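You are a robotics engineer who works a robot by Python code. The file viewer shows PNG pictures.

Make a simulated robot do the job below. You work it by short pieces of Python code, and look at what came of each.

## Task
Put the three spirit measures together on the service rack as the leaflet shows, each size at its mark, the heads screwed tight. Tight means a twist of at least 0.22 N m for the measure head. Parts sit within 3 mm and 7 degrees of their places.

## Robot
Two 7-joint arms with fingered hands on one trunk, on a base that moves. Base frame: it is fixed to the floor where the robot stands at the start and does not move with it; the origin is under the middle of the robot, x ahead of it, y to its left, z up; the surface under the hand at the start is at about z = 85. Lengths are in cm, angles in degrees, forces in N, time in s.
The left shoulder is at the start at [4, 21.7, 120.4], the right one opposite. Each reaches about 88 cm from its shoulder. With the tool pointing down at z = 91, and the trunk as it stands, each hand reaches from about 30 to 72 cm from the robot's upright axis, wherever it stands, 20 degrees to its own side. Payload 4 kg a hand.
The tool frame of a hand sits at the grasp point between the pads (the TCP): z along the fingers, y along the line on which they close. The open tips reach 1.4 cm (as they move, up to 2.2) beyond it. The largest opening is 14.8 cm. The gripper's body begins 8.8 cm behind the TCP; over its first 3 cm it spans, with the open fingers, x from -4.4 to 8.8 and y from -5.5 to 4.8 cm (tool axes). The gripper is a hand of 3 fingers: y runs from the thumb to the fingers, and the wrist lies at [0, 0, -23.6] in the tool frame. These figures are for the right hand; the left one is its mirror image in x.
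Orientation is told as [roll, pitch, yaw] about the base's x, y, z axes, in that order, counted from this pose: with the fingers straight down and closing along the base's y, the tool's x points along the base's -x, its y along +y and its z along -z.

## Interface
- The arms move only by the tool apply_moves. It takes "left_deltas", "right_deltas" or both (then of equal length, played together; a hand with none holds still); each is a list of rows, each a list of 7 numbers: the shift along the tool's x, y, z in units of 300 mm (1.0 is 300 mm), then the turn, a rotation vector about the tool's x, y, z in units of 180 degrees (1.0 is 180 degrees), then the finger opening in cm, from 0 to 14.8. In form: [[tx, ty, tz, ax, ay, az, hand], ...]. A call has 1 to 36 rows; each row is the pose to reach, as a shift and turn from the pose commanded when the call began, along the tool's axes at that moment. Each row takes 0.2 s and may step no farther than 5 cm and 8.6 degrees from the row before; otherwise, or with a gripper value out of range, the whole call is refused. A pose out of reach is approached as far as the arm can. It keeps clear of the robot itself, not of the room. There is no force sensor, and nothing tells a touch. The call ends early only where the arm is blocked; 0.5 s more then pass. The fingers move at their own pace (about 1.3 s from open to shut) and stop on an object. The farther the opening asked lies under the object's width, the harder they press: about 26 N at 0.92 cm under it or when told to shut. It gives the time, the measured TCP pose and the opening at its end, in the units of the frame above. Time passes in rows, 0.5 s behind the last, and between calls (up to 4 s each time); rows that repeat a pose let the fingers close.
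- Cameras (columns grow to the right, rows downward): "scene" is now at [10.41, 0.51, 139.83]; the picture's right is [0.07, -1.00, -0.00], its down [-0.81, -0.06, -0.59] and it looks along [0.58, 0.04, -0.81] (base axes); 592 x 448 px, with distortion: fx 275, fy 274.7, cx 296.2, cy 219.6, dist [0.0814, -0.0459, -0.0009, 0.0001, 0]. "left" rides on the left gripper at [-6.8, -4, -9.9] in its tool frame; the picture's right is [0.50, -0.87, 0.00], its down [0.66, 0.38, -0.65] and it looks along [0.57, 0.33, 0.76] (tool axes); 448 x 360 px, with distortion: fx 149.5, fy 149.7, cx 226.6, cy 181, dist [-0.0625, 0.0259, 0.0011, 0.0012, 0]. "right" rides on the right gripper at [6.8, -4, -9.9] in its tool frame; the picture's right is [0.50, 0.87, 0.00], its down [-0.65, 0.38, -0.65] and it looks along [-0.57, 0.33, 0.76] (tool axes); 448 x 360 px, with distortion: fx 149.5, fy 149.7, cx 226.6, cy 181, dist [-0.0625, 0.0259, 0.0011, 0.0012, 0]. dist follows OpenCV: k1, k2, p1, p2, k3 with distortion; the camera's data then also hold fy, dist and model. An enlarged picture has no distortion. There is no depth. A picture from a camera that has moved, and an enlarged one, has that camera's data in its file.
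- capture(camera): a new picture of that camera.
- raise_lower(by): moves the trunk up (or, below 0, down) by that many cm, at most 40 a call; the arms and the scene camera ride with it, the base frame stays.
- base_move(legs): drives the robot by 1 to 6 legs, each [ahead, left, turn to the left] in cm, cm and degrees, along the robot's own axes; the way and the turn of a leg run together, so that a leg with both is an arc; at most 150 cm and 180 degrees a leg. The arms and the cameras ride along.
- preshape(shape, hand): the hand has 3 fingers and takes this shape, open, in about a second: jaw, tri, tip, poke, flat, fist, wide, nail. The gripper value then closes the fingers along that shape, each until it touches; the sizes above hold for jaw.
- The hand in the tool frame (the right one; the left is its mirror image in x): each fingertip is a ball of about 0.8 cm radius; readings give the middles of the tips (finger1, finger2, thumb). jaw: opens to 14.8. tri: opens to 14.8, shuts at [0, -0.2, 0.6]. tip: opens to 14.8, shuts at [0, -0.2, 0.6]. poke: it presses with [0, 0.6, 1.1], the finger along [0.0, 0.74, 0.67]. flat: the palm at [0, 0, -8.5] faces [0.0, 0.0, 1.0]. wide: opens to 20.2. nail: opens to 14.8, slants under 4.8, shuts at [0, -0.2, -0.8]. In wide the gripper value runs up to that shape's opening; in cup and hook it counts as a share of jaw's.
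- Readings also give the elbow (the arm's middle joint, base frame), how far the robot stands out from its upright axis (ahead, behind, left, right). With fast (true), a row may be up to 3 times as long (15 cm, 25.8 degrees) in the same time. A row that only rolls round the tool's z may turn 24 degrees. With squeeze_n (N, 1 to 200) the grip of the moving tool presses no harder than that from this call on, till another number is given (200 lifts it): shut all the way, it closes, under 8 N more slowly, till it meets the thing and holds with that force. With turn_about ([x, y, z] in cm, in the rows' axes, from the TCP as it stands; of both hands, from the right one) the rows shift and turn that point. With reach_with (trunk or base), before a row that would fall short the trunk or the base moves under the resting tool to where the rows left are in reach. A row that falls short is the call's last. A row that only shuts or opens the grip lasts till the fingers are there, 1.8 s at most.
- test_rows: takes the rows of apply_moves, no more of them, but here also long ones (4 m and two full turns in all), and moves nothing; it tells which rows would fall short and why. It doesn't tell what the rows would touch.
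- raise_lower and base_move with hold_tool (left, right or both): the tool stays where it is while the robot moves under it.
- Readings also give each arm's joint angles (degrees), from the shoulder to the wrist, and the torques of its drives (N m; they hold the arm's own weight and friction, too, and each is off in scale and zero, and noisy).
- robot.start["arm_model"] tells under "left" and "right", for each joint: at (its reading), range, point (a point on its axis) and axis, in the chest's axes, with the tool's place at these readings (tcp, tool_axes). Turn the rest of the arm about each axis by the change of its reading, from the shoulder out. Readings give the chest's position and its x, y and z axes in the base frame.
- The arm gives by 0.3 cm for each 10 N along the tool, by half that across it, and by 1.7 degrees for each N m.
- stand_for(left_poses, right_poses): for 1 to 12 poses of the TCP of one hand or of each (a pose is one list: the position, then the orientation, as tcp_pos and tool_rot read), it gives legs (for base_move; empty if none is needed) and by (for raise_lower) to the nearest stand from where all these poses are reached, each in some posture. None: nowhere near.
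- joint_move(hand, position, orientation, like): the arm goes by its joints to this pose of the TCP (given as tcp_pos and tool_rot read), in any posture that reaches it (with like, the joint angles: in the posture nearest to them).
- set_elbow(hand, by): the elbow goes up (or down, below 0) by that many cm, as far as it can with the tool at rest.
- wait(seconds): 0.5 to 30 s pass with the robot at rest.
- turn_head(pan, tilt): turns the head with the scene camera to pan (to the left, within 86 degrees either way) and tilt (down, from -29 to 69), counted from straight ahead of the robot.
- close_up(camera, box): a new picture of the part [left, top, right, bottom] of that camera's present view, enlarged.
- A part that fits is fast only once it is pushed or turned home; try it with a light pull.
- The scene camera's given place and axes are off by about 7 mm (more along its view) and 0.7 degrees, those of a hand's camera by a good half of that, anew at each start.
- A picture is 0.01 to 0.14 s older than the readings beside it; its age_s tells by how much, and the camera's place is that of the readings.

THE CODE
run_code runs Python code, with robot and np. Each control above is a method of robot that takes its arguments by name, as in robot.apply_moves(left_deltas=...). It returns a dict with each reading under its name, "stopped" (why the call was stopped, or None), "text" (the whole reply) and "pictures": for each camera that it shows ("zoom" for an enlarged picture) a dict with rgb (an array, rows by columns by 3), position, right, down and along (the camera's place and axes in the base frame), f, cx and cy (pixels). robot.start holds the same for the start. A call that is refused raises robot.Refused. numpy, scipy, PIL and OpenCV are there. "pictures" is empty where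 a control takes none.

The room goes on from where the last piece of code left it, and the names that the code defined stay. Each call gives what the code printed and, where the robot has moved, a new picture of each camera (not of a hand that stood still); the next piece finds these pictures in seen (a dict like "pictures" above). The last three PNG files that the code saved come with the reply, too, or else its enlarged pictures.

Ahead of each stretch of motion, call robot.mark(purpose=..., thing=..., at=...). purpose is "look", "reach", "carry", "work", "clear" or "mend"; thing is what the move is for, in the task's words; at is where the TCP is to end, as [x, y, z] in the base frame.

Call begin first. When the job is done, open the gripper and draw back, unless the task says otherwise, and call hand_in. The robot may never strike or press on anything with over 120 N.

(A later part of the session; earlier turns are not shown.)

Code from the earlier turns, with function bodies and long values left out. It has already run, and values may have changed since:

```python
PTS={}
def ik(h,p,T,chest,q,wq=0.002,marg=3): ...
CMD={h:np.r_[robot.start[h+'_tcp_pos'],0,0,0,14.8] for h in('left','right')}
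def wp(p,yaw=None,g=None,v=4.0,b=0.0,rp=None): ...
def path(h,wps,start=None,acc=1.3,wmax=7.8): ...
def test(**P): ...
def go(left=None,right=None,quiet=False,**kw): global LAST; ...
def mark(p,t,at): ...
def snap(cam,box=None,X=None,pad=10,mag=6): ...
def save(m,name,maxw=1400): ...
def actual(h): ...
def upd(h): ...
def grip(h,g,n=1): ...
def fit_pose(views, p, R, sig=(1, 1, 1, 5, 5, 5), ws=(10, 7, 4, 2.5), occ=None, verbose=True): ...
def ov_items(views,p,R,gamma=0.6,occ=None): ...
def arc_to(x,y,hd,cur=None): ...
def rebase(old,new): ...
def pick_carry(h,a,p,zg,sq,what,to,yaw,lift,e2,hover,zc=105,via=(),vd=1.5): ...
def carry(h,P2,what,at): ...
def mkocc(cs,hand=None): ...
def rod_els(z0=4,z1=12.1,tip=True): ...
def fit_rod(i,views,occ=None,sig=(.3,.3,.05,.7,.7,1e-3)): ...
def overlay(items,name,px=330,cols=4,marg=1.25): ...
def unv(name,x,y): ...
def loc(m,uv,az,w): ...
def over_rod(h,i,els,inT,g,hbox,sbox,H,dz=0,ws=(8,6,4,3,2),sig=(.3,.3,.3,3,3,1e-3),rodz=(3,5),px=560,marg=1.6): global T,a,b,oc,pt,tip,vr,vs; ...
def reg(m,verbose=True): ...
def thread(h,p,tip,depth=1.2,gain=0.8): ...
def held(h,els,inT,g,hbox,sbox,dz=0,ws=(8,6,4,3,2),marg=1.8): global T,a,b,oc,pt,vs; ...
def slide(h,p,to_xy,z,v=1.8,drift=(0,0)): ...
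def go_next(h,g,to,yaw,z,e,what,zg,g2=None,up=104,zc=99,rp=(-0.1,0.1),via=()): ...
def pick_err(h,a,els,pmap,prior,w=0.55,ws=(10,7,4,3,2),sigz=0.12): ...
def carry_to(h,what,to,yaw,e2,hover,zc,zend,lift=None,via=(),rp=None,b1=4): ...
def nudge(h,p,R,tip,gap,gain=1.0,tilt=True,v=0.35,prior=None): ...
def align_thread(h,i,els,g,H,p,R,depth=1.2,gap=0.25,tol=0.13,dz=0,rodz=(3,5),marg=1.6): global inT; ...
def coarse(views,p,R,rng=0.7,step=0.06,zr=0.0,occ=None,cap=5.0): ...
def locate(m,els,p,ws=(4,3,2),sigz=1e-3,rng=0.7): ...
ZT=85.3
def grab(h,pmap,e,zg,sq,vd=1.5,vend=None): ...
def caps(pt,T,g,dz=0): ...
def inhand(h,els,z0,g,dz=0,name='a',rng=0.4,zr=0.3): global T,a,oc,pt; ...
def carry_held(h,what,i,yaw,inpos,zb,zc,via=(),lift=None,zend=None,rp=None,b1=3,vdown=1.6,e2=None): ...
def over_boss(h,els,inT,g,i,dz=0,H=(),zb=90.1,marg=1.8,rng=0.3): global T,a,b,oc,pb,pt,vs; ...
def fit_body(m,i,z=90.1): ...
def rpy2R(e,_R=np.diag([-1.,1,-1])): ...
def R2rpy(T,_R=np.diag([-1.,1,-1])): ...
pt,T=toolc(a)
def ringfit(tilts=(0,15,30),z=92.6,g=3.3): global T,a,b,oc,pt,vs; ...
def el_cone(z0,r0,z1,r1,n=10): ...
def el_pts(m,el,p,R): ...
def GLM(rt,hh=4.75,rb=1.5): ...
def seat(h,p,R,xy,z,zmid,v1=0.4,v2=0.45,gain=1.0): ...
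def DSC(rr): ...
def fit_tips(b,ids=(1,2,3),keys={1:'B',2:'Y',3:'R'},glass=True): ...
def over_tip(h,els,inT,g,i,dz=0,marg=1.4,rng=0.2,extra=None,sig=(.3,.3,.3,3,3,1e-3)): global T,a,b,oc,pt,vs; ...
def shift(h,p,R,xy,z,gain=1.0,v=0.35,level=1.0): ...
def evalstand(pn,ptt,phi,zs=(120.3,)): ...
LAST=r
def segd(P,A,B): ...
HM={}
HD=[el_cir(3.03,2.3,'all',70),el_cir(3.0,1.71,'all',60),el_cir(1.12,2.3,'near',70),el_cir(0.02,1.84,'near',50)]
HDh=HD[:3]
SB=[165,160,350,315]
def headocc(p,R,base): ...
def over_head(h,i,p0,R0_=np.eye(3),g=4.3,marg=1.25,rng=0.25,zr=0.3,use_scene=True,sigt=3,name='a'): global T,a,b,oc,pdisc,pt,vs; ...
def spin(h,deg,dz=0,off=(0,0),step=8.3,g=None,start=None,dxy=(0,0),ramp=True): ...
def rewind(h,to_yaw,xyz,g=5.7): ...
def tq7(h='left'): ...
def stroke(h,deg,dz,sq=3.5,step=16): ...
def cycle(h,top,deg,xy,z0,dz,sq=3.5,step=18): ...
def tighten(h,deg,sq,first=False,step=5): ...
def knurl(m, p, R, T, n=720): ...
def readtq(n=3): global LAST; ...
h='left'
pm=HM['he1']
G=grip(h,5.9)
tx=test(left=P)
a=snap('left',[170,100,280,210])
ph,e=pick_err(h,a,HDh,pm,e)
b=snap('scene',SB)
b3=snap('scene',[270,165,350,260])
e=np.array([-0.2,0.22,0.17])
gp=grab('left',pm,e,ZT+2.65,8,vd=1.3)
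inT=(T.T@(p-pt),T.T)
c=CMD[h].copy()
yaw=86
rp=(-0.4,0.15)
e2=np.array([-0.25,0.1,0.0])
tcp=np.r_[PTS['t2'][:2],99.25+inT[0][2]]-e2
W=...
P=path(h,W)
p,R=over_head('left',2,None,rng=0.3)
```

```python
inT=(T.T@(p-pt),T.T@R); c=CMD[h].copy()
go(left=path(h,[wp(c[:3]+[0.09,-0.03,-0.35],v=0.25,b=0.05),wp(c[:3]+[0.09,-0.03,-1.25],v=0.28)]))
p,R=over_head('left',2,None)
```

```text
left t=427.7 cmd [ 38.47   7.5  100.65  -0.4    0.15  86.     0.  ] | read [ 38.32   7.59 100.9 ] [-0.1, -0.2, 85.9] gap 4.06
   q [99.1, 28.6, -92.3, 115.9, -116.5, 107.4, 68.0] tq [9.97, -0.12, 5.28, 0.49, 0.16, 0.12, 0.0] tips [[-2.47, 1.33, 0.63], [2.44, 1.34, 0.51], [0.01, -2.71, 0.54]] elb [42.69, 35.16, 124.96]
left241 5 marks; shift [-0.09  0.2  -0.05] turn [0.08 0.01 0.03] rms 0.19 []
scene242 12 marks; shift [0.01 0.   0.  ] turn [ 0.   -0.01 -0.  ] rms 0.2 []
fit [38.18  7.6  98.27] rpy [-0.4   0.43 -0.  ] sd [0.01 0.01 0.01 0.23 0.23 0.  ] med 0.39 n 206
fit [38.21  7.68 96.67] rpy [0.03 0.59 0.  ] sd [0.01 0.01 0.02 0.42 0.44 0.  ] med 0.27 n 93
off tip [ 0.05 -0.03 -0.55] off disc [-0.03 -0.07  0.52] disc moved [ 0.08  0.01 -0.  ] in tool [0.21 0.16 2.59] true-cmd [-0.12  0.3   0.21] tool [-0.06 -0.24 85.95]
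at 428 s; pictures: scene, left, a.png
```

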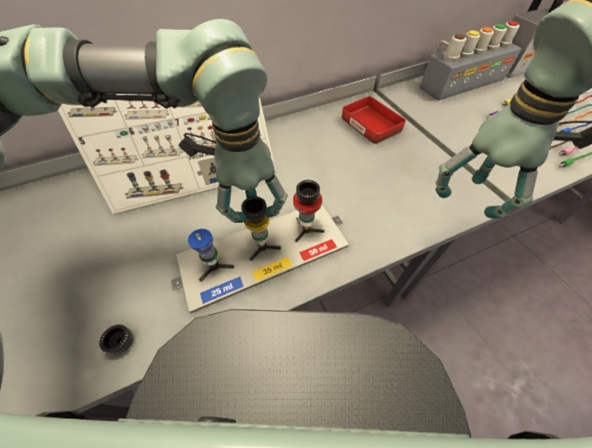

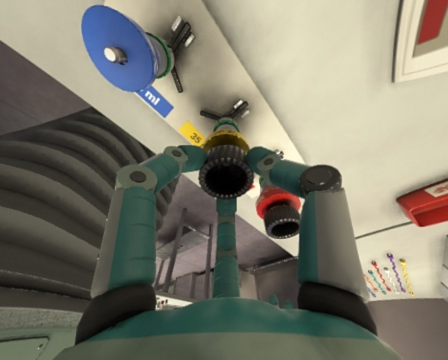

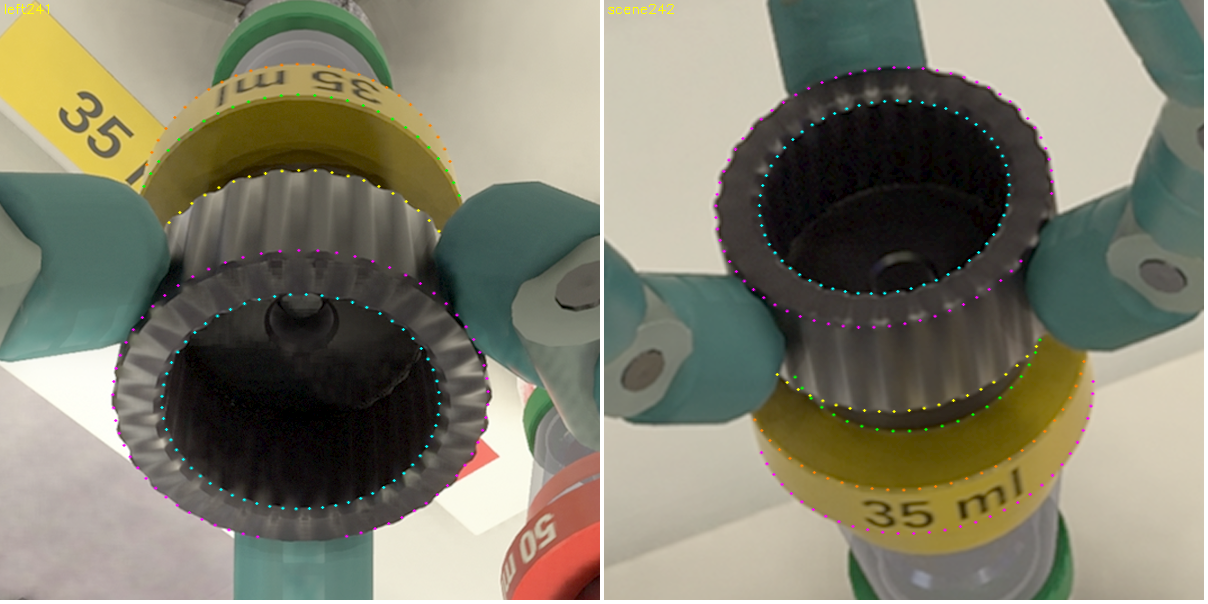

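```python
mark('work','screw the 35 ml measure head tight',[38.15,7.62,100.4])
P=spin(h,232,dz=-0.05,step=12); tx=test(left=P); assert 'every row' in tx,tx
go(left=P); print(tq7())
p,R=over_head('left',2,p,name='b')
assert p[2]<98.3 and np.hypot(*(p-PTS['t2'])[:2])<0.35
cycle('left',182,330,(38.41,7.5),100.62,-0.115,sq=5)
p,R=over_head('left',2,np.r_[PTS['t2'][:2],98.1])
```

```text
left t=432.5 cmd [  38.47    7.5   100.6     0.36    0.22 -146.      0.  ] | read [ 38.27   7.58 100.85] [-0.2, -0.2, -145.9] gap 4.16
   q [113.0, 26.1, -110.7, 115.9, -100.2, 86.0, -157.9] tq [10.97, -0.71, 4.96, -0.68, -0.37, -0.03, -0.1] tips [[-2.41, 1.35, 0.53], [2.44, 1.34, 0.51], [0.01, -2.71, 0.54]] elb [40.83, 34.4, 132.06]
-0.1
left243 12 marks; shift [-0.08  0.14 -0.01] turn [0.01 0.02 0.1 ] rms 0.28 []
scene244 12 marks; shift [ 0.01  0.   -0.  ] turn [ 0.01 -0.01 -0.  ] rms 0.21 []
fit [38.27  7.67 98.24] rpy [-0.44  0.34 -0.  ] sd [0.02 0.01 0.02 0.26 0.22 0.  ] med 0.4 n 188
fit [38.17  7.62 96.59] rpy [-0.03 -0.17  0.  ] sd [0.04 0.02 0.08 0.83 0.75 0.  ] med 0.48 n 24
off tip [ 0.14  0.04 -0.58] off disc [0.1  0.05 0.56] disc moved [ 0.04 -0.05 -0.08] in tool [0.13 0.15 2.53] true-cmd [-0.38  0.22  0.17] tool [  -0.19   -0.15 -145.81]
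left t=443.1 cmd [  38.41    7.5   100.51    0.36    0.24 -148.      0.  ] | read [ 38.27   7.57 100.66] [-0.2, 0.2, -147.9] gap 4.2
   q [113.1, 25.8, -111.2, 115.9, -100.3, 85.7, -159.6] tq [11.49, -0.8, 5.94, -0.75, -0.05, -0.02, -0.07] tips [[-2.5, 1.57, 0.55], [2.49, 1.36, 0.47], [0.04, -2.69, 0.52]] elb [40.95, 34.3, 132.36]
left245 12 marks; shift [-0.31  0.23 -0.13] turn [0.09 0.06 0.05] rms 0.37 []
scene246 12 marks; shift [0.01 0.   0.  ] turn [ 0.   -0.01 -0.  ] rms 0.21 []
fit [38.23  7.6  98.08] rpy [-0.01 -0.01  0.  ] sd [0.02 0.02 0.02 0.32 0.24 0.  ] med 0.39 n 165
fit [38.17  7.65 96.77] rpy [ 0.25 -0.39 -0.  ] sd [0.02 0.01 0.05 0.49 0.43 0.  ] med 0.19 n 81
off tip [ 0.1  -0.03 -0.74] off disc [ 0.06 -0.05  0.23] disc moved [ 0.04 -0.02  0.1 ] in tool [0.06 0.19 2.5 ] true-cmd [-0.34  0.21  0.07] tool [  -0.22    0.25 -147.97]
at 443 s; pictures: scene, left, b.png, a.png
```

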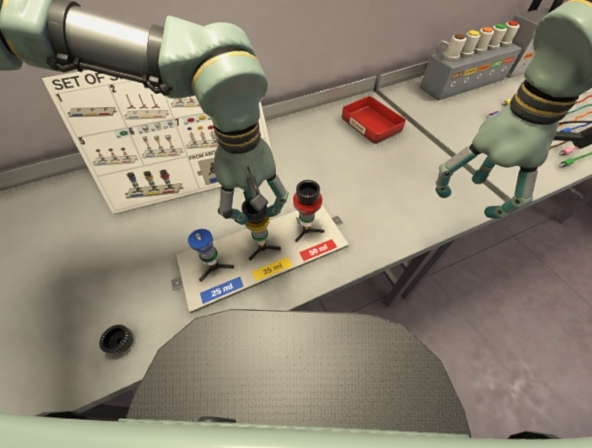

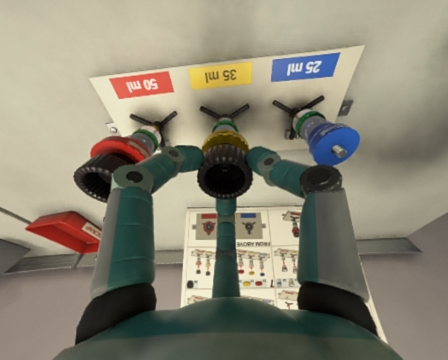

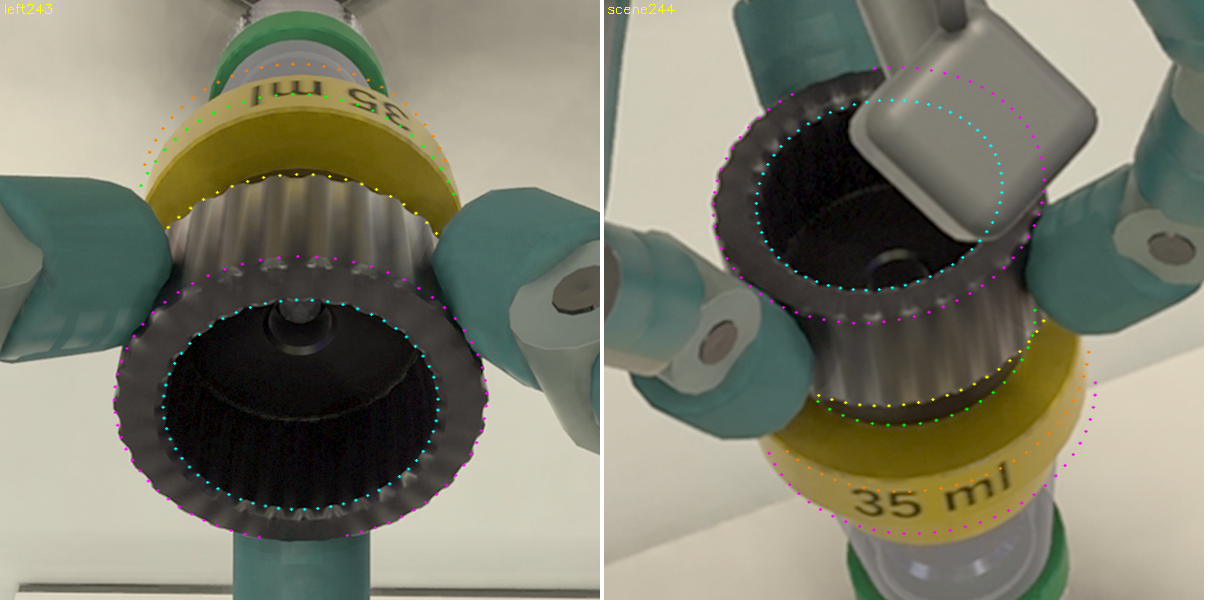

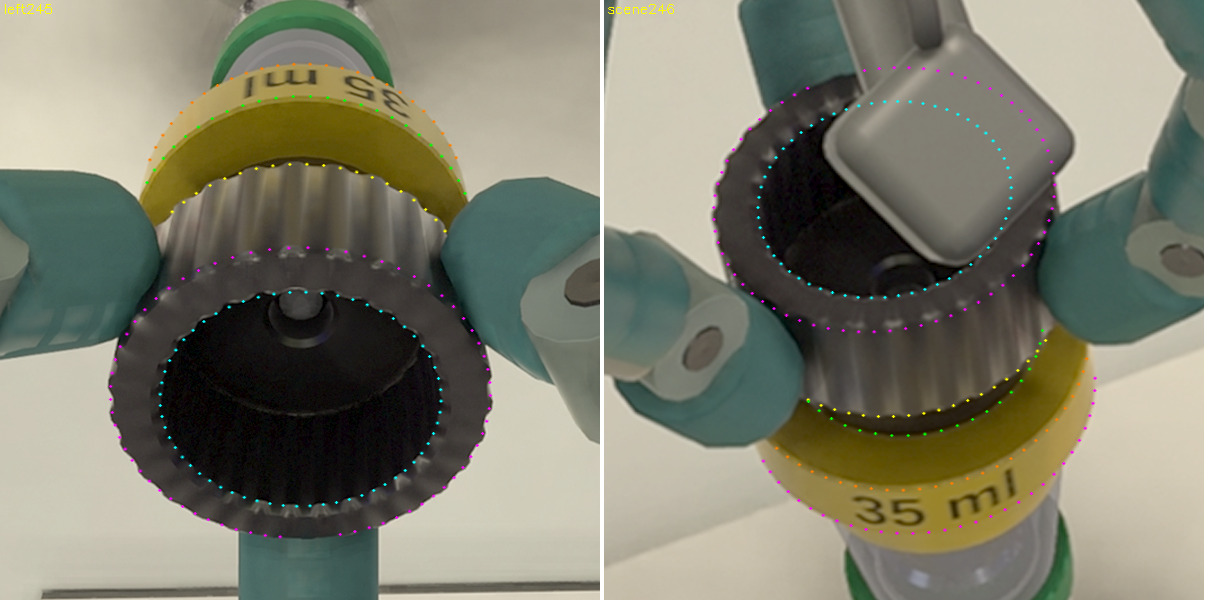

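```python
cycle('left',182,330,(38.38,7.52),100.5,-0.115,sq=5)
p,R=over_head('left',2,np.r_[PTS['t2'][:2],98.0],name='b')
if abs(tq7())<0.17:
    cycle('left',182,190,(38.36,7.52),100.39,-0.065,sq=9.5,step=14)
    p,R=over_head('left',2,np.r_[PTS['t2'][:2],97.92])
```

```text
left t=453.7 cmd [  38.38    7.52  100.39    0.36    0.24 -148.      0.  ] | read [ 38.26   7.52 100.4 ] [0.0, 0.0, -147.8] gap 4.21
   q [113.5, 25.7, -111.5, 116.1, -100.0, 85.0, -159.2] tq [11.72, -0.81, 6.4, -0.47, 0.1, 0.02, -0.11] tips [[-2.58, 1.44, 0.52], [2.46, 1.38, 0.49], [0.05, -2.82, 0.58]] elb [40.84, 34.31, 132.27]
left247 12 marks; shift [-0.22  0.32  0.03] turn [0.09 0.06 0.03] rms 0.32 []
scene248 12 marks; shift [ 0.01 -0.   -0.  ] turn [ 0.   -0.01 -0.  ] rms 0.21 []
fit [38.15  7.54 98.04] rpy [0.1  0.14 0.  ] sd [0.02 0.01 0.02 0.3  0.22 0.  ] med 0.43 n 173
fit [38.15  7.6  96.83] rpy [ 0.35 -0.36 -0.  ] sd [0.02 0.01 0.06 0.49 0.46 0.  ] med 0.33 n 80
off tip [ 0.02 -0.09 -0.78] off disc [-0.   -0.06  0.13] disc moved [ 0.02 -0.07  0.16] in tool [-0.01  0.14  2.44] true-cmd [-0.3   0.14  0.1 ] tool [  -0.14   -0.03 -147.91]
left t=463.3 cmd [ 38.36   7.52 100.33  -0.12  -0.41  -8.     0.  ] | read [ 38.18   7.36 100.38] [-0.1, -0.2, -7.8] gap 4.07
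   q [106.3, 27.7, -102.2, 116.3, -108.1, 95.4, -21.2] tq [11.48, -0.71, 6.1, -0.15, 0.15, 0.1, -0.09] tips [[-2.37, 1.37, 0.63], [2.55, 1.45, 0.5], [-0.04, -2.71, 0.58]] elb [41.82, 34.8, 128.59]
left249 3 marks; shift [-0.01  0.05 -0.  ] turn [ 0.   -0.   -0.03] rms 0.21 []
scene250 12 marks; shift [0.01 0.   0.  ] turn [ 0.   -0.01 -0.  ] rms 0.24 []
fit [38.03  7.63 97.92] rpy [-0.02 -0.33  0.  ] sd [0.01 0.01 0.01 0.26 0.22 0.  ] med 0.39 n 171
fit [38.08  7.64 96.74] rpy [ 0.11 -0.32 -0.  ] sd [0.01 0.01 0.02 0.51 0.41 0.  ] med 0.24 n 67
off tip [-0.1  0.  -0.9] off disc [-0.05 -0.01  0.1 ] disc moved [-0.05 -0.03  0.07] in tool [0.15 0.12 2.47] true-cmd [-0.2  -0.02  0.06] tool [-0.05 -0.11 -7.78]
at 463 s; pictures: scene, left, b.png, a.png
```

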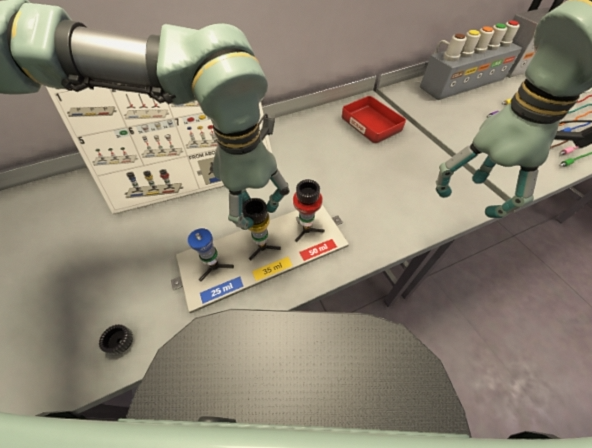

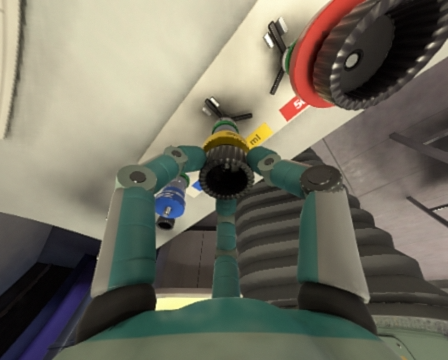

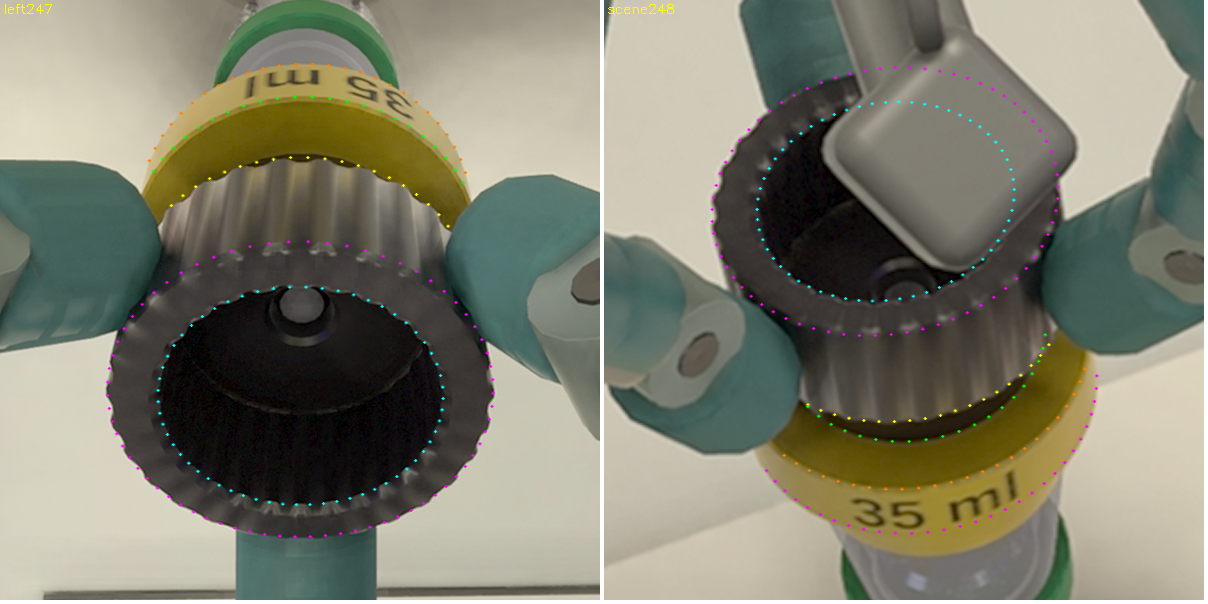

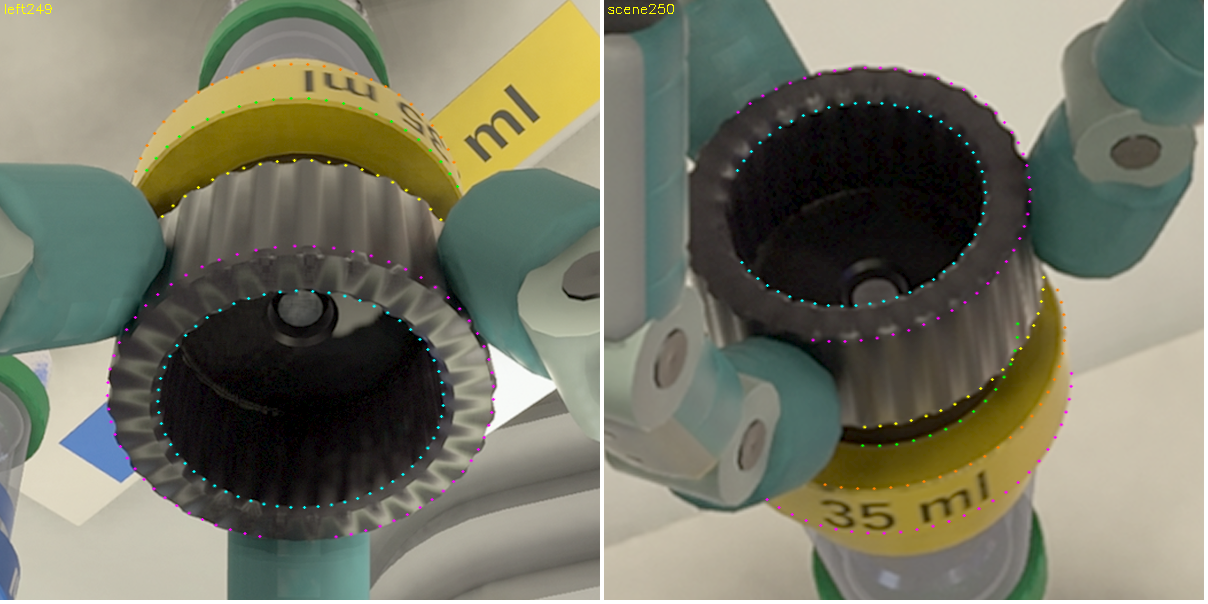

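```python
tighten('left',85,9.5,step=8)
readtq(1)
```

```text
left t=466.1 cmd [ 38.36   7.52 100.29   0.4   -0.16 -93.     0.  ] | read [ 38.19   7.47 100.53] [0.2, 0.2, -92.8] gap 4.09
   q [111.0, 26.4, -108.4, 116.2, -102.9, 88.7, -104.6] tq [11.7, -0.58, 6.81, -0.51, -0.07, 0.15, -0.23] tips [[-2.32, 1.37, 0.58], [2.55, 1.45, 0.5], [-0.04, -2.71, 0.58]] elb [41.47, 34.6, 131.04]
   tq7 -0.23
tq7 [-0.23, -0.15] -0.19
at 467 s; pictures: scene, left
```

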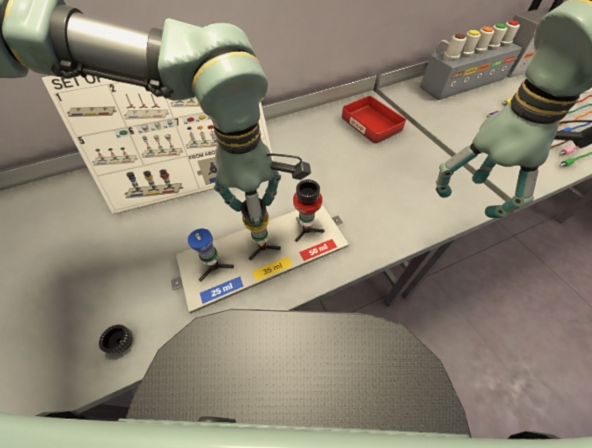

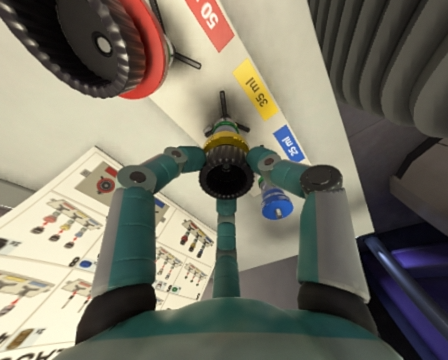

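```python
print(test(left=spin(h,64,dz=-0.02,step=7)))
tighten('left',64,9.5,step=7)
readtq(2); print(LAST['left_tool_rot'],CMD['left'][5])
```

```text
every row is in reach
left fingertips at the last pose, as now bent (base frame): [[36.6, 5.4, 99.8], [41.0, 7.2, 99.9], [37.1, 10.0, 99.8]]
left t=469.1 cmd [  38.36    7.52  100.26    0.32    0.29 -157.      0.  ] | read [ 38.17   7.57 100.43] [-0.3, 0.2, -156.4] gap 4.09
   q [113.5, 25.5, -111.8, 116.1, -99.9, 85.0, -167.5] tq [11.33, -1.07, 6.0, 0.15, 0.05, -0.05, -0.43] tips [[-2.34, 1.4, 0.52], [2.63, 1.31, 0.5], [-0.04, -2.71, 0.58]] elb [40.86, 34.25, 132.33]
   tq7 -0.43
tq7 [-0.43, -0.38, -0.34] -0.383
[-0.3, 0.2, -156.5] -156.9998247343242
at 470 s; pictures: scene, left
```

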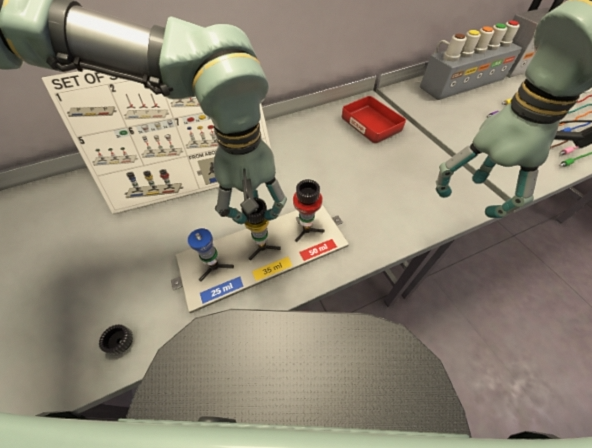

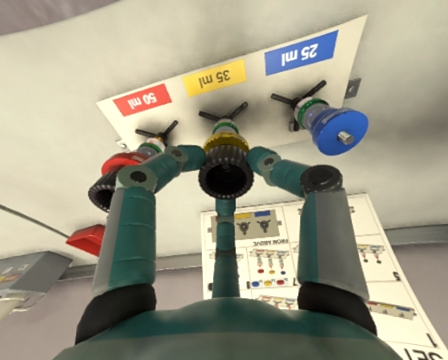

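```python
print(CMD, LAST['clock'], LAST['left_tcp_pos'], LAST['robot x, y, heading'])
p,R=over_head('left',2,np.r_[PTS['t2'][:2],97.9],marg=1.6)
ch=(np.array(LAST['chest position']),np.array(LAST['chest axes']).T)
for dxy,dz in (((0,0),0),((0,0),12.5),((-10,-2),0),((-12,-2),0)):
    chx=(ch[0]+[dxy[0],dxy[1],dz],ch[1]); out=[]
    for pp,yw in ((np.r_[HM['he3'][:2],87.9],-15),(np.r_[HM['he3'][:2],91.5],-15),(np.r_[HM['he3'][:2],97],-15),(np.r_[PTS['t1'][:2],100.5],105),(np.r_[PTS['t1'][:2],104],105)):
        q,er=ik('left',pp,rpy2R([0,0,yw]),chx,[90,60,-98,125,-120,98,yw-40]); out.append(f'j4 {q[3]:.0f} j7 {q[6]:.0f}'+('' if er<0.2 else f' X{er:.1f}'))
    print(dxy,dz,out)
print(robot.stand_for(left_poses=[[*HM['he3'][:2],87.9,0,0,-15],[*HM['he3'][:2],97,0,0,-15],[36.7,18.5,101,0,0,105]])['text'])
```

```text
{'left': array([  38.36,    7.52,  100.26,    0.32,    0.29, -157.  ,    0.  ]), 'right': array([ 27.32, -28.44, 104.  ,  -0.1 ,   0.1 ,  37.7 ,   6.4 ])} 470.1 [38.14, 7.56, 100.43] [-4.43, 13.17, -19.3]
left251 12 marks; shift [-0.15  0.12 -0.02] turn [0.01 0.03 0.03] rms 0.34 []
scene252 12 marks; shift [ 0.01 -0.    0.  ] turn [ 0.   -0.01 -0.  ] rms 0.2 []
fit [38.14  7.69 97.9 ] rpy [0.25 0.04 0.  ] sd [0.03 0.01 0.02 0.3  0.24 0.  ] med 0.45 n 171
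fit [38.16  7.71 96.74] rpy [-0.04 -0.41  0.  ] sd [0.02 0.01 0.06 0.47 0.44 0.  ] med 0.23 n 74
off tip [ 0.01  0.06 -0.92] off disc [-0.02 -0.02  0.08] disc moved [0.03 0.04 0.07] in tool [0.13 0.1  2.46] true-cmd [-0.37  0.2   0.1 ] tool [  -0.38    0.06 -156.46]
(0, 0) 0 ['j4 141 j7 -53 X4.5', 'j4 141 j7 -59 X5.2', 'j4 141 j7 -65 X5.6', 'j4 130 j7 83', 'j4 129 j7 81']
(0, 0) 12.5 ['j4 138 j7 -31', 'j4 141 j7 -36 X1.0', 'j4 141 j7 -47 X3.4', 'j4 129 j7 88', 'j4 130 j7 87']
(-10, -2) 0 ['j4 133 j7 -61', 'j4 134 j7 -64', 'j4 135 j7 -70', 'j4 111 j7 62', 'j4 110 j7 59']
(-12, -2) 0 ['j4 129 j7 -63', 'j4 130 j7 -67', 'j4 131 j7 -72', 'j4 106 j7 58', 'j4 105 j7 56']
legs: [[-7.5, 0.0, 0.0]]
by: 0.0
at 470 s; pictures: scene, a.png
```

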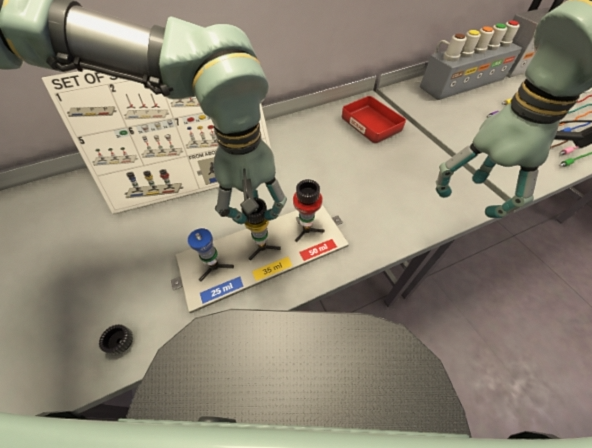

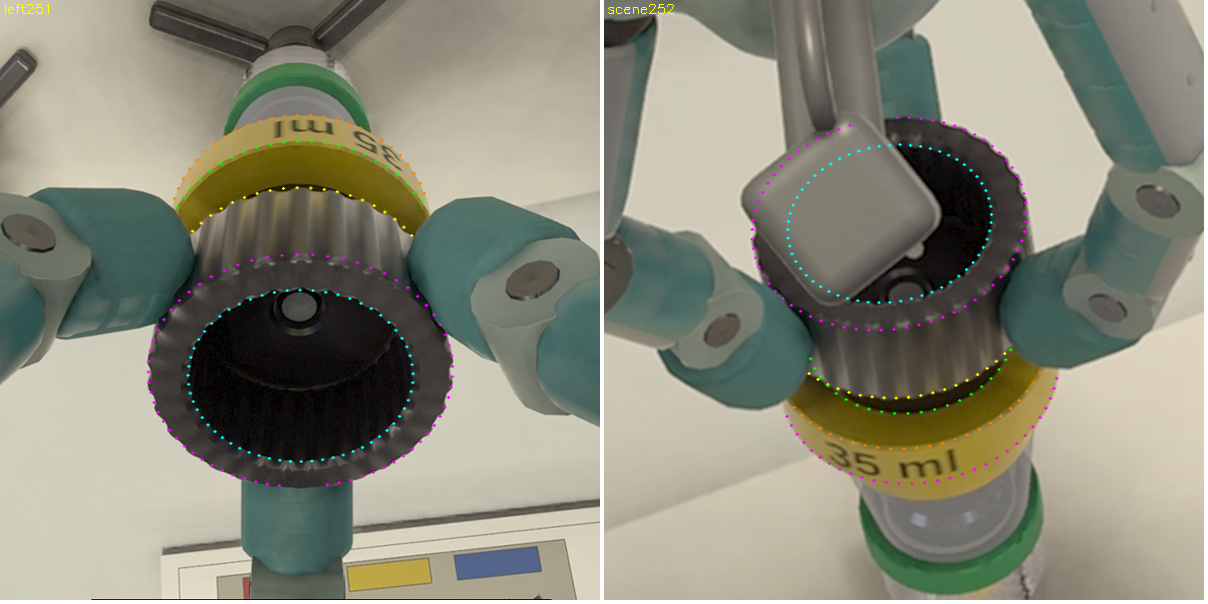

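```python
h='left'; pm=HM['he3']; c=CMD[h].copy(); G=grip(h,5.9)
P=np.vstack([G,path(h,[wp([c[0],c[1],105.0],yaw=-140,v=2.5,b=1.5),wp([39,27,104.8],yaw=-60,b=6),wp([pm[0]+10.2,pm[1]+1.8,97],yaw=-15,g=6.0,rp=(-0.3,-0.3))],start=G[-1])])
tx=test(left=P); print(tx,len(P)); assert 'every row' in tx
mark('reach','last black measure head',[pm[0],pm[1],ZT+2.65]); go(left=P,squeeze_n=8)
old=LAST['robot x, y, heading']; pre={k:actual(k)[0]-CMD[k][:3] for k in CMD}; rd0={k:np.array(LAST[k+'_tcp_pos'])-CMD[k][:3] for k in CMD}
leg=arc_to(old[0]-10,old[1]-2,old[2]); print(leg)
r=robot.base_move(legs=[leg]); LAST=r; new=r['robot x, y, heading']; print(r['stopped'],new,r['clock'])
rebase(old,new)
for k in CMD: print(k,CMD[k],'read',LAST[k+'_tcp_pos'],LAST[k+'_tool_rot'],'pre',pre[k],rd0[k]); upd(k)
print(robot.test_rows(left_deltas=[[0,0,0,0,0,0,6.0]])['text'],LAST['left_fingertips'])
```

```text
every row is in reach
left fingertips at the last pose, as now bent (base frame): [[39.8, 39.0, 96.7], [35.1, 40.5, 96.8], [36.4, 35.8, 96.7]] 21
left t=476.5 cmd [ 37.32  38.33  97.    -0.3   -0.3  -15.     6.  ] | read [37.02 38.2  97.24] [0.2, -0.1, -14.9] gap 5.86
   q [123.2, 82.4, -123.6, 136.3, -120.7, 104.5, -66.0] tq [5.1, -5.56, 6.05, 0.72, 0.14, 0.15, 0.02] tips [[-3.25, 1.9, 0.56], [3.23, 1.9, 0.59], [-0.01, -3.7, 0.66]] elb [25.07, 63.65, 122.59]
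[-8.8, -5.2, 0.0]
None [-14.73, 11.26, -19.3] 478.7
left [ 27.02  36.42  97.    -0.3   -0.3  -15.     6.  ] read [27.01, 36.39, 97.28] [0.1, 0.0, -15.0] pre [-0.15 -0.09  0.21] [-0.3  -0.13  0.24]
left actual [26.98 36.32 97.37] [  0.02  -0.   -15.16] err [-0.04 -0.11  0.37]
right [ 17.02 -30.35 104.    -0.1    0.1   37.7    6.4 ] read [17.18, -30.11, 104.19] [0.0, 0.0, 37.4] pre [-0.14  0.23  0.28] [-0.01  0.1   0.2 ]
right actual [ 17.16 -30.   104.25] [ 0.02 -0.02 37.34] err [0.14 0.35 0.25]
every row is in reach
left fingertips at the last pose, as now bent (base frame): [[30.7, 37.3, 96.7], [24.4, 39.0, 96.7], [26.0, 32.7, 96.7]] [[-3.25, 1.9, 0.56], [3.23, 1.9, 0.59], [-0.01, -3.7, 0.66]]
at 479 s; pictures: scene, right, left
```

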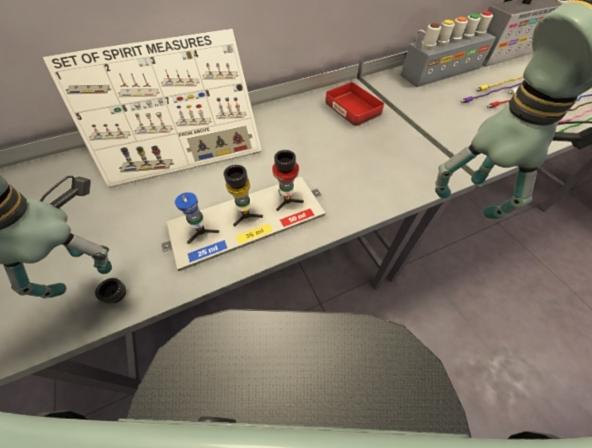

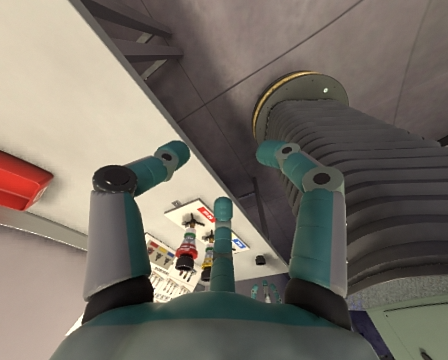

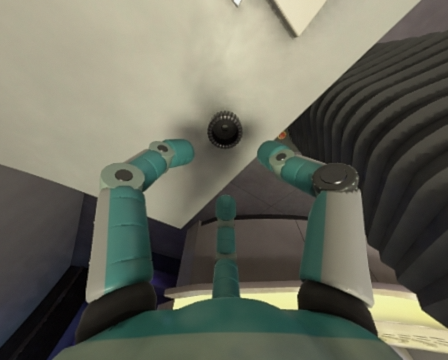

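```python
CMD['left'][:2]=[27.27,36.38]; CMD['right'][:2]=[17.25,-30.2]
SB=[150,135,335,275]
b=snap('scene',[85,135,335,315]); reg(b)
pm=locate(b,HD,HM['he3']); print('he3 moved',pm-HM['he3']); fit_tips(b,(1,),glass=False)
for i in (2,3): fit_pose([(b,HD)],np.r_[PTS[f't{i}'][:2],97.9],np.eye(3),sig=(.1,.1,.1,3,3,1e-3),ws=(6,4,3,2))
a=snap('left',[190,95,262,168]); ph,e=pick_err('left',a,HDh,pm,[-0.2,0.0,0.25]); e=e+0.55*(rpy2R([0,0,-15])@[0.15,0.08,0]); e[2]=0.22; print(e)
assert np.abs(e[:2]).max()<0.5
P1=path(h,[wp(np.r_[pm[:2],93]-e,v=2,b=0.5),wp(np.r_[pm[:2],ZT+2.65]-e,v=1.5)]); G=P1[-1:].copy(); G[0,6]=0
tx=test(left=P1); assert 'every row' in tx,tx
go(left=np.vstack([P1,P1[-1:],G]),squeeze_n=8); gp=LAST['left_finger_gap']
p,R=inhand('left',HDh,2.6,gp)
```

```text
scene253 12 marks; shift [0.01 0.01 0.  ] turn [ 0.01 -0.02  0.01] rms 0.33 []
fit [27.12 36.56 85.3 ] rpy [-0.  0.  0.] sd [0.01 0.01 0.   0.   0.   0.  ] med 0.39 n 142
he3 moved [ 0.01  0.02 -0.  ]
S1 tip [36.73 18.49] was [36.72 18.48]
fit [38.16  7.65 97.89] rpy [0.11 0.16 0.  ] sd [0.06 0.02 0.06 0.42 0.33 0.  ] med 0.3 n 146
fit [39.58 -3.28 97.87] rpy [ 0.09 -0.   -0.  ] sd [0.06 0.02 0.06 0.41 0.32 0.  ] med 0.25 n 159
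fit [27.01 36.51 85.41] rpy [0. 0. 0.] sd [0.01 0.01 0.04 0.   0.   0.  ] med 0.35 n 114
apparent-map [-0.12 -0.05  0.11] measured err [-0.17 -0.01  0.26] used [-0.19 -0.01  0.26]
[-0.25  0.06  0.22]
left t=482.1 cmd [ 27.38  36.5   87.73  -0.3   -0.3  -15.     0.  ] | read [26.99 36.41 87.93] [0.1, 0.0, -15.0] gap 3.98
   q [103.3, 80.6, -123.7, 133.7, -128.7, 87.7, -57.1] tq [4.99, -2.46, 5.33, 1.49, -0.02, 0.01, 0.0] tips [[-2.43, 1.33, 0.57], [2.48, 1.41, 0.6], [0.0, -2.64, 0.65]] elb [16.45, 61.26, 120.08]
fit [27.05 36.73 85.23] rpy [0.63 0.39 0.  ] sd [0.02 0.02 0.02 0.35 0.34 0.  ] med 0.31 n 61
in tool [0.2  0.2  2.67]
at 482 s; pictures: scene, left, a.png
```

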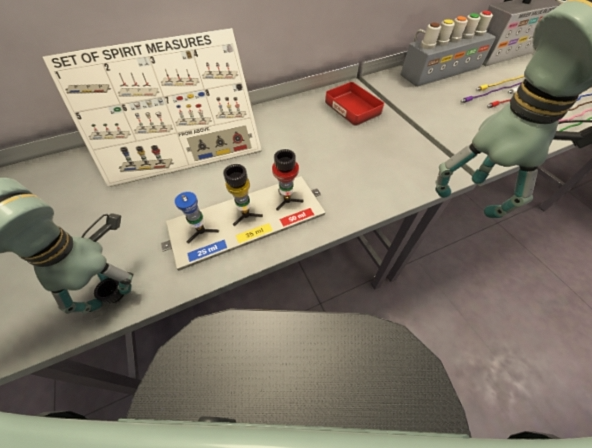

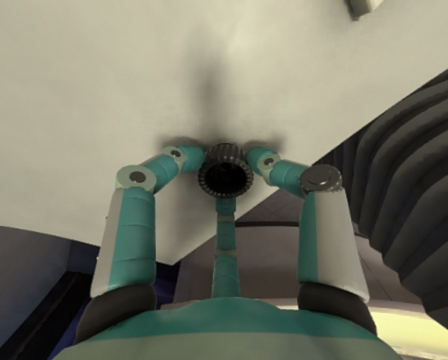

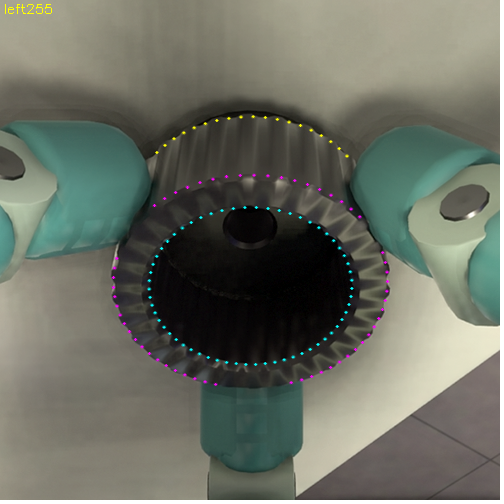

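```python
inT=(T.T@(p-pt),T.T); c=CMD[h].copy(); yaw=105; rp=(-0.35,0.25); e2=np.array([-0.33,0.03,0.05])
tcp=np.r_[PTS['t1'][:2],99.3+2.62]-e2
W=[wp(c[:3]+[0,0,1.6],v=1.2),wp([c[0]+3,c[1]-3,103.9],yaw=55,v=3,b=6),wp([tcp[0],tcp[1],103.8],yaw=yaw,rp=rp,b=1.0),wp(tcp,v=1.0)]
P=path(h,W); print(len(P))
carry(h,P,'measure head onto the 25 ml measure',[tcp[0],tcp[1],100.9])
p,R=over_head('left',1,None,rng=0.35)
```

```text
21
left t=487.1 cmd [ 37.06  18.46 101.87  -0.35   0.25 105.     0.  ] | read [ 36.67  18.12 102.07] [-0.3, -0.2, 104.8] gap 4.03
   q [103.1, 48.0, -96.9, 111.6, -116.4, 108.9, 62.2] tq [10.3, -0.97, 6.62, 0.0, -0.08, 0.16, 0.01] tips [[-2.43, 1.33, 0.57], [2.38, 1.4, 0.44], [0.0, -2.64, 0.65]] elb [29.38, 45.48, 125.72]
left256 3 marks; shift [-0.02  0.14 -0.05] turn [ 0.04  0.   -0.02] rms 0.16 []
scene257 12 marks; shift [0.   0.01 0.  ] turn [ 0.01 -0.01  0.01] rms 0.16 []
fit [36.62 18.27 99.49] rpy [-0.13 -0.29  0.  ] sd [0.01 0.01 0.01 0.22 0.24 0.  ] med 0.42 n 197
fit [36.72 18.4  96.66] rpy [-0.19  0.39 -0.  ] sd [0.01 0.01 0.01 0.42 0.49 0.  ] med 0.37 n 119
off tip [-0.11 -0.22  0.67] off disc [-0.1  -0.13  1.74] disc moved [ 0.   -0.01  0.  ] in tool [0.12 0.16 2.6 ] true-cmd [-0.33 -0.05  0.22] tool [ -0.45  -0.29 104.83]
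at 487 s; pictures: scene, left, a.png
```

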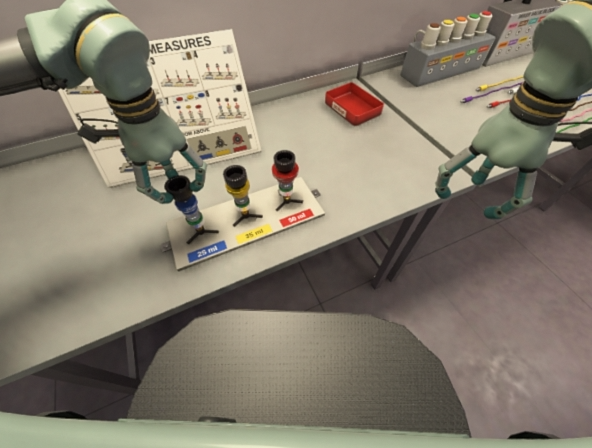

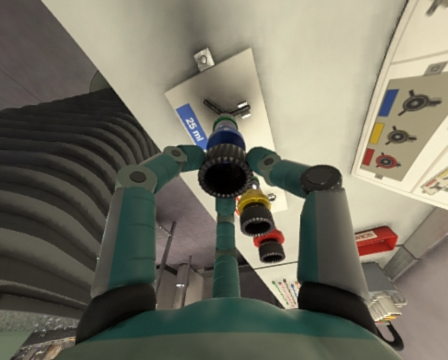

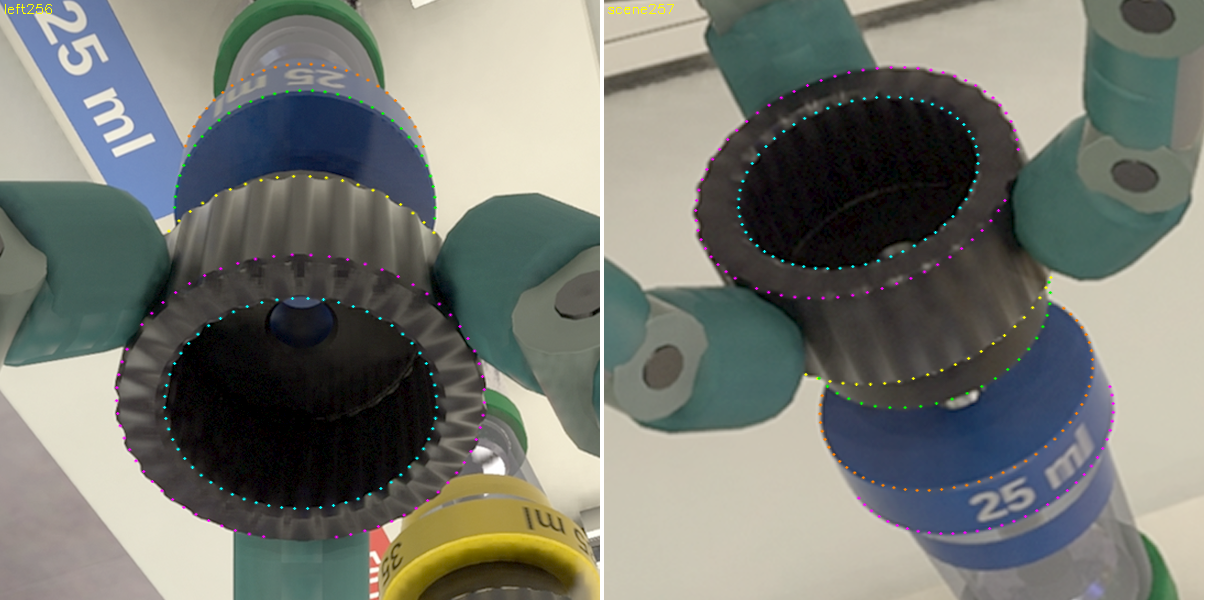

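```python
inT=(T.T@(p-pt),T.T@R)
shift('left',p,R,PTS['t1'],99.05,gain=0.7,level=0,v=0.28)
p,R=over_head('left',1,None)
```

```text
left t=487.8 cmd [ 37.13  18.62 101.43  -0.35   0.25 105.     0.  ] | read [ 36.62  18.24 101.63] [-0.3, -0.3, 105.0] gap 4.03
   q [102.6, 48.3, -97.0, 111.7, -116.7, 108.6, 62.5] tq [10.35, -0.84, 6.72, 0.19, -0.13, -0.03, 0.03] tips [[-2.43, 1.33, 0.57], [2.38, 1.4, 0.44], [0.0, -2.64, 0.65]] elb [29.44, 45.47, 125.4]
left258 3 marks; shift [ 0.04  0.17 -0.06] turn [ 0.04 -0.01 -0.  ] rms 0.09 []
scene259 12 marks; shift [0.   0.01 0.  ] turn [ 0.01 -0.01  0.01] rms 0.16 []
fit [36.64 18.48 99.07] rpy [-0.06 -0.19  0.  ] sd [0.01 0.01 0.01 0.23 0.25 0.  ] med 0.36 n 188
fit [36.72 18.39 96.67] rpy [-0.06  0.34 -0.  ] sd [0.01 0.01 0.01 0.42 0.49 0.  ] med 0.38 n 117
off tip [-0.08 -0.01  0.25] off disc [-0.08  0.09  1.32] disc moved [ 0.   -0.02  0.01] in tool [0.1  0.16 2.59] true-cmd [-0.37 -0.02  0.22] tool [ -0.39  -0.38 105.07]
at 488 s; pictures: scene, left, a.png
```

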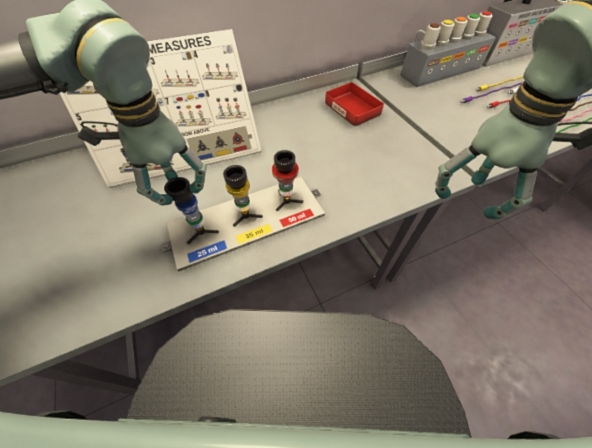

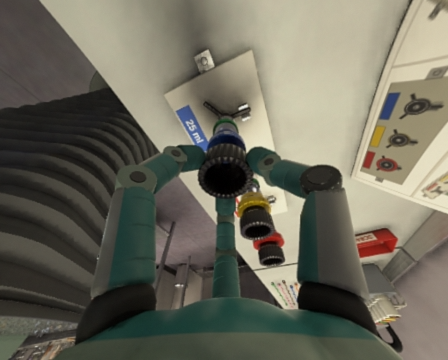

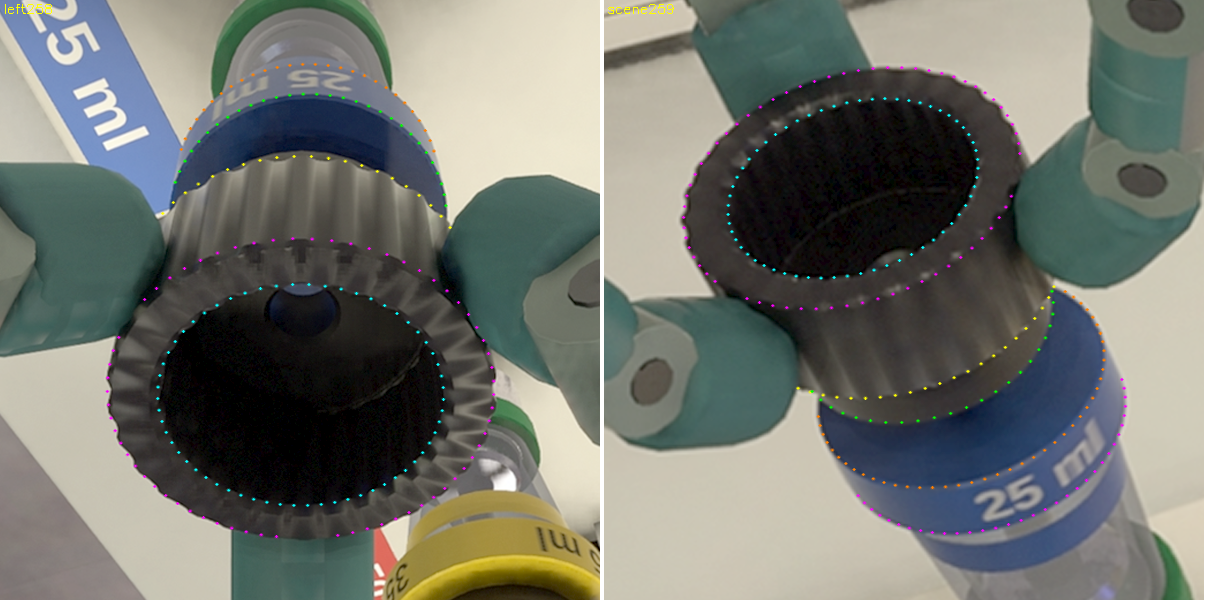

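```python
inT=(T.T@(p-pt),T.T@R); c=CMD[h].copy()
go(left=path(h,[wp(c[:3]+[0.07,-0.02,-0.2],v=0.2,b=0.05),wp(c[:3]+[0.07,-0.02,-1.0],v=0.27)]))
p,R=over_head('left',1,None)
```

```text
left t=489.1 cmd [ 37.2   18.6  100.43  -0.35   0.25 105.     0.  ] | read [ 36.87  18.31 100.85] [-0.4, -0.2, 105.0] gap 4.04
   q [101.5, 48.2, -97.2, 111.6, -117.3, 107.6, 62.8] tq [9.45, -0.82, 5.69, 0.16, 0.03, 0.06, -0.06] tips [[-2.43, 1.33, 0.57], [2.38, 1.4, 0.44], [0.0, -2.64, 0.65]] elb [29.52, 45.69, 124.89]
left260 3 marks; shift [-0.1   0.14 -0.02] turn [ 0.03  0.02 -0.02] rms 0.08 []
scene261 12 marks; shift [0. 0. 0.] turn [ 0.01 -0.01  0.  ] rms 0.16 []
fit [36.79 18.44 98.31] rpy [0.04 0.08 0.  ] sd [0.01 0.01 0.01 0.23 0.25 0.  ] med 0.45 n 198
fit [36.81 18.37 96.71] rpy [-0.16  0.11 -0.  ] sd [0.01 0.01 0.02 0.42 0.47 0.  ] med 0.27 n 99
off tip [ 0.06 -0.05 -0.51] off disc [-0.02  0.07  0.52] disc moved [ 0.09 -0.04  0.05] in tool [0.08 0.17 2.56] true-cmd [-0.29 -0.06  0.43] tool [ -0.48  -0.42 105.07]
at 489 s; pictures: scene, left, a.png
```

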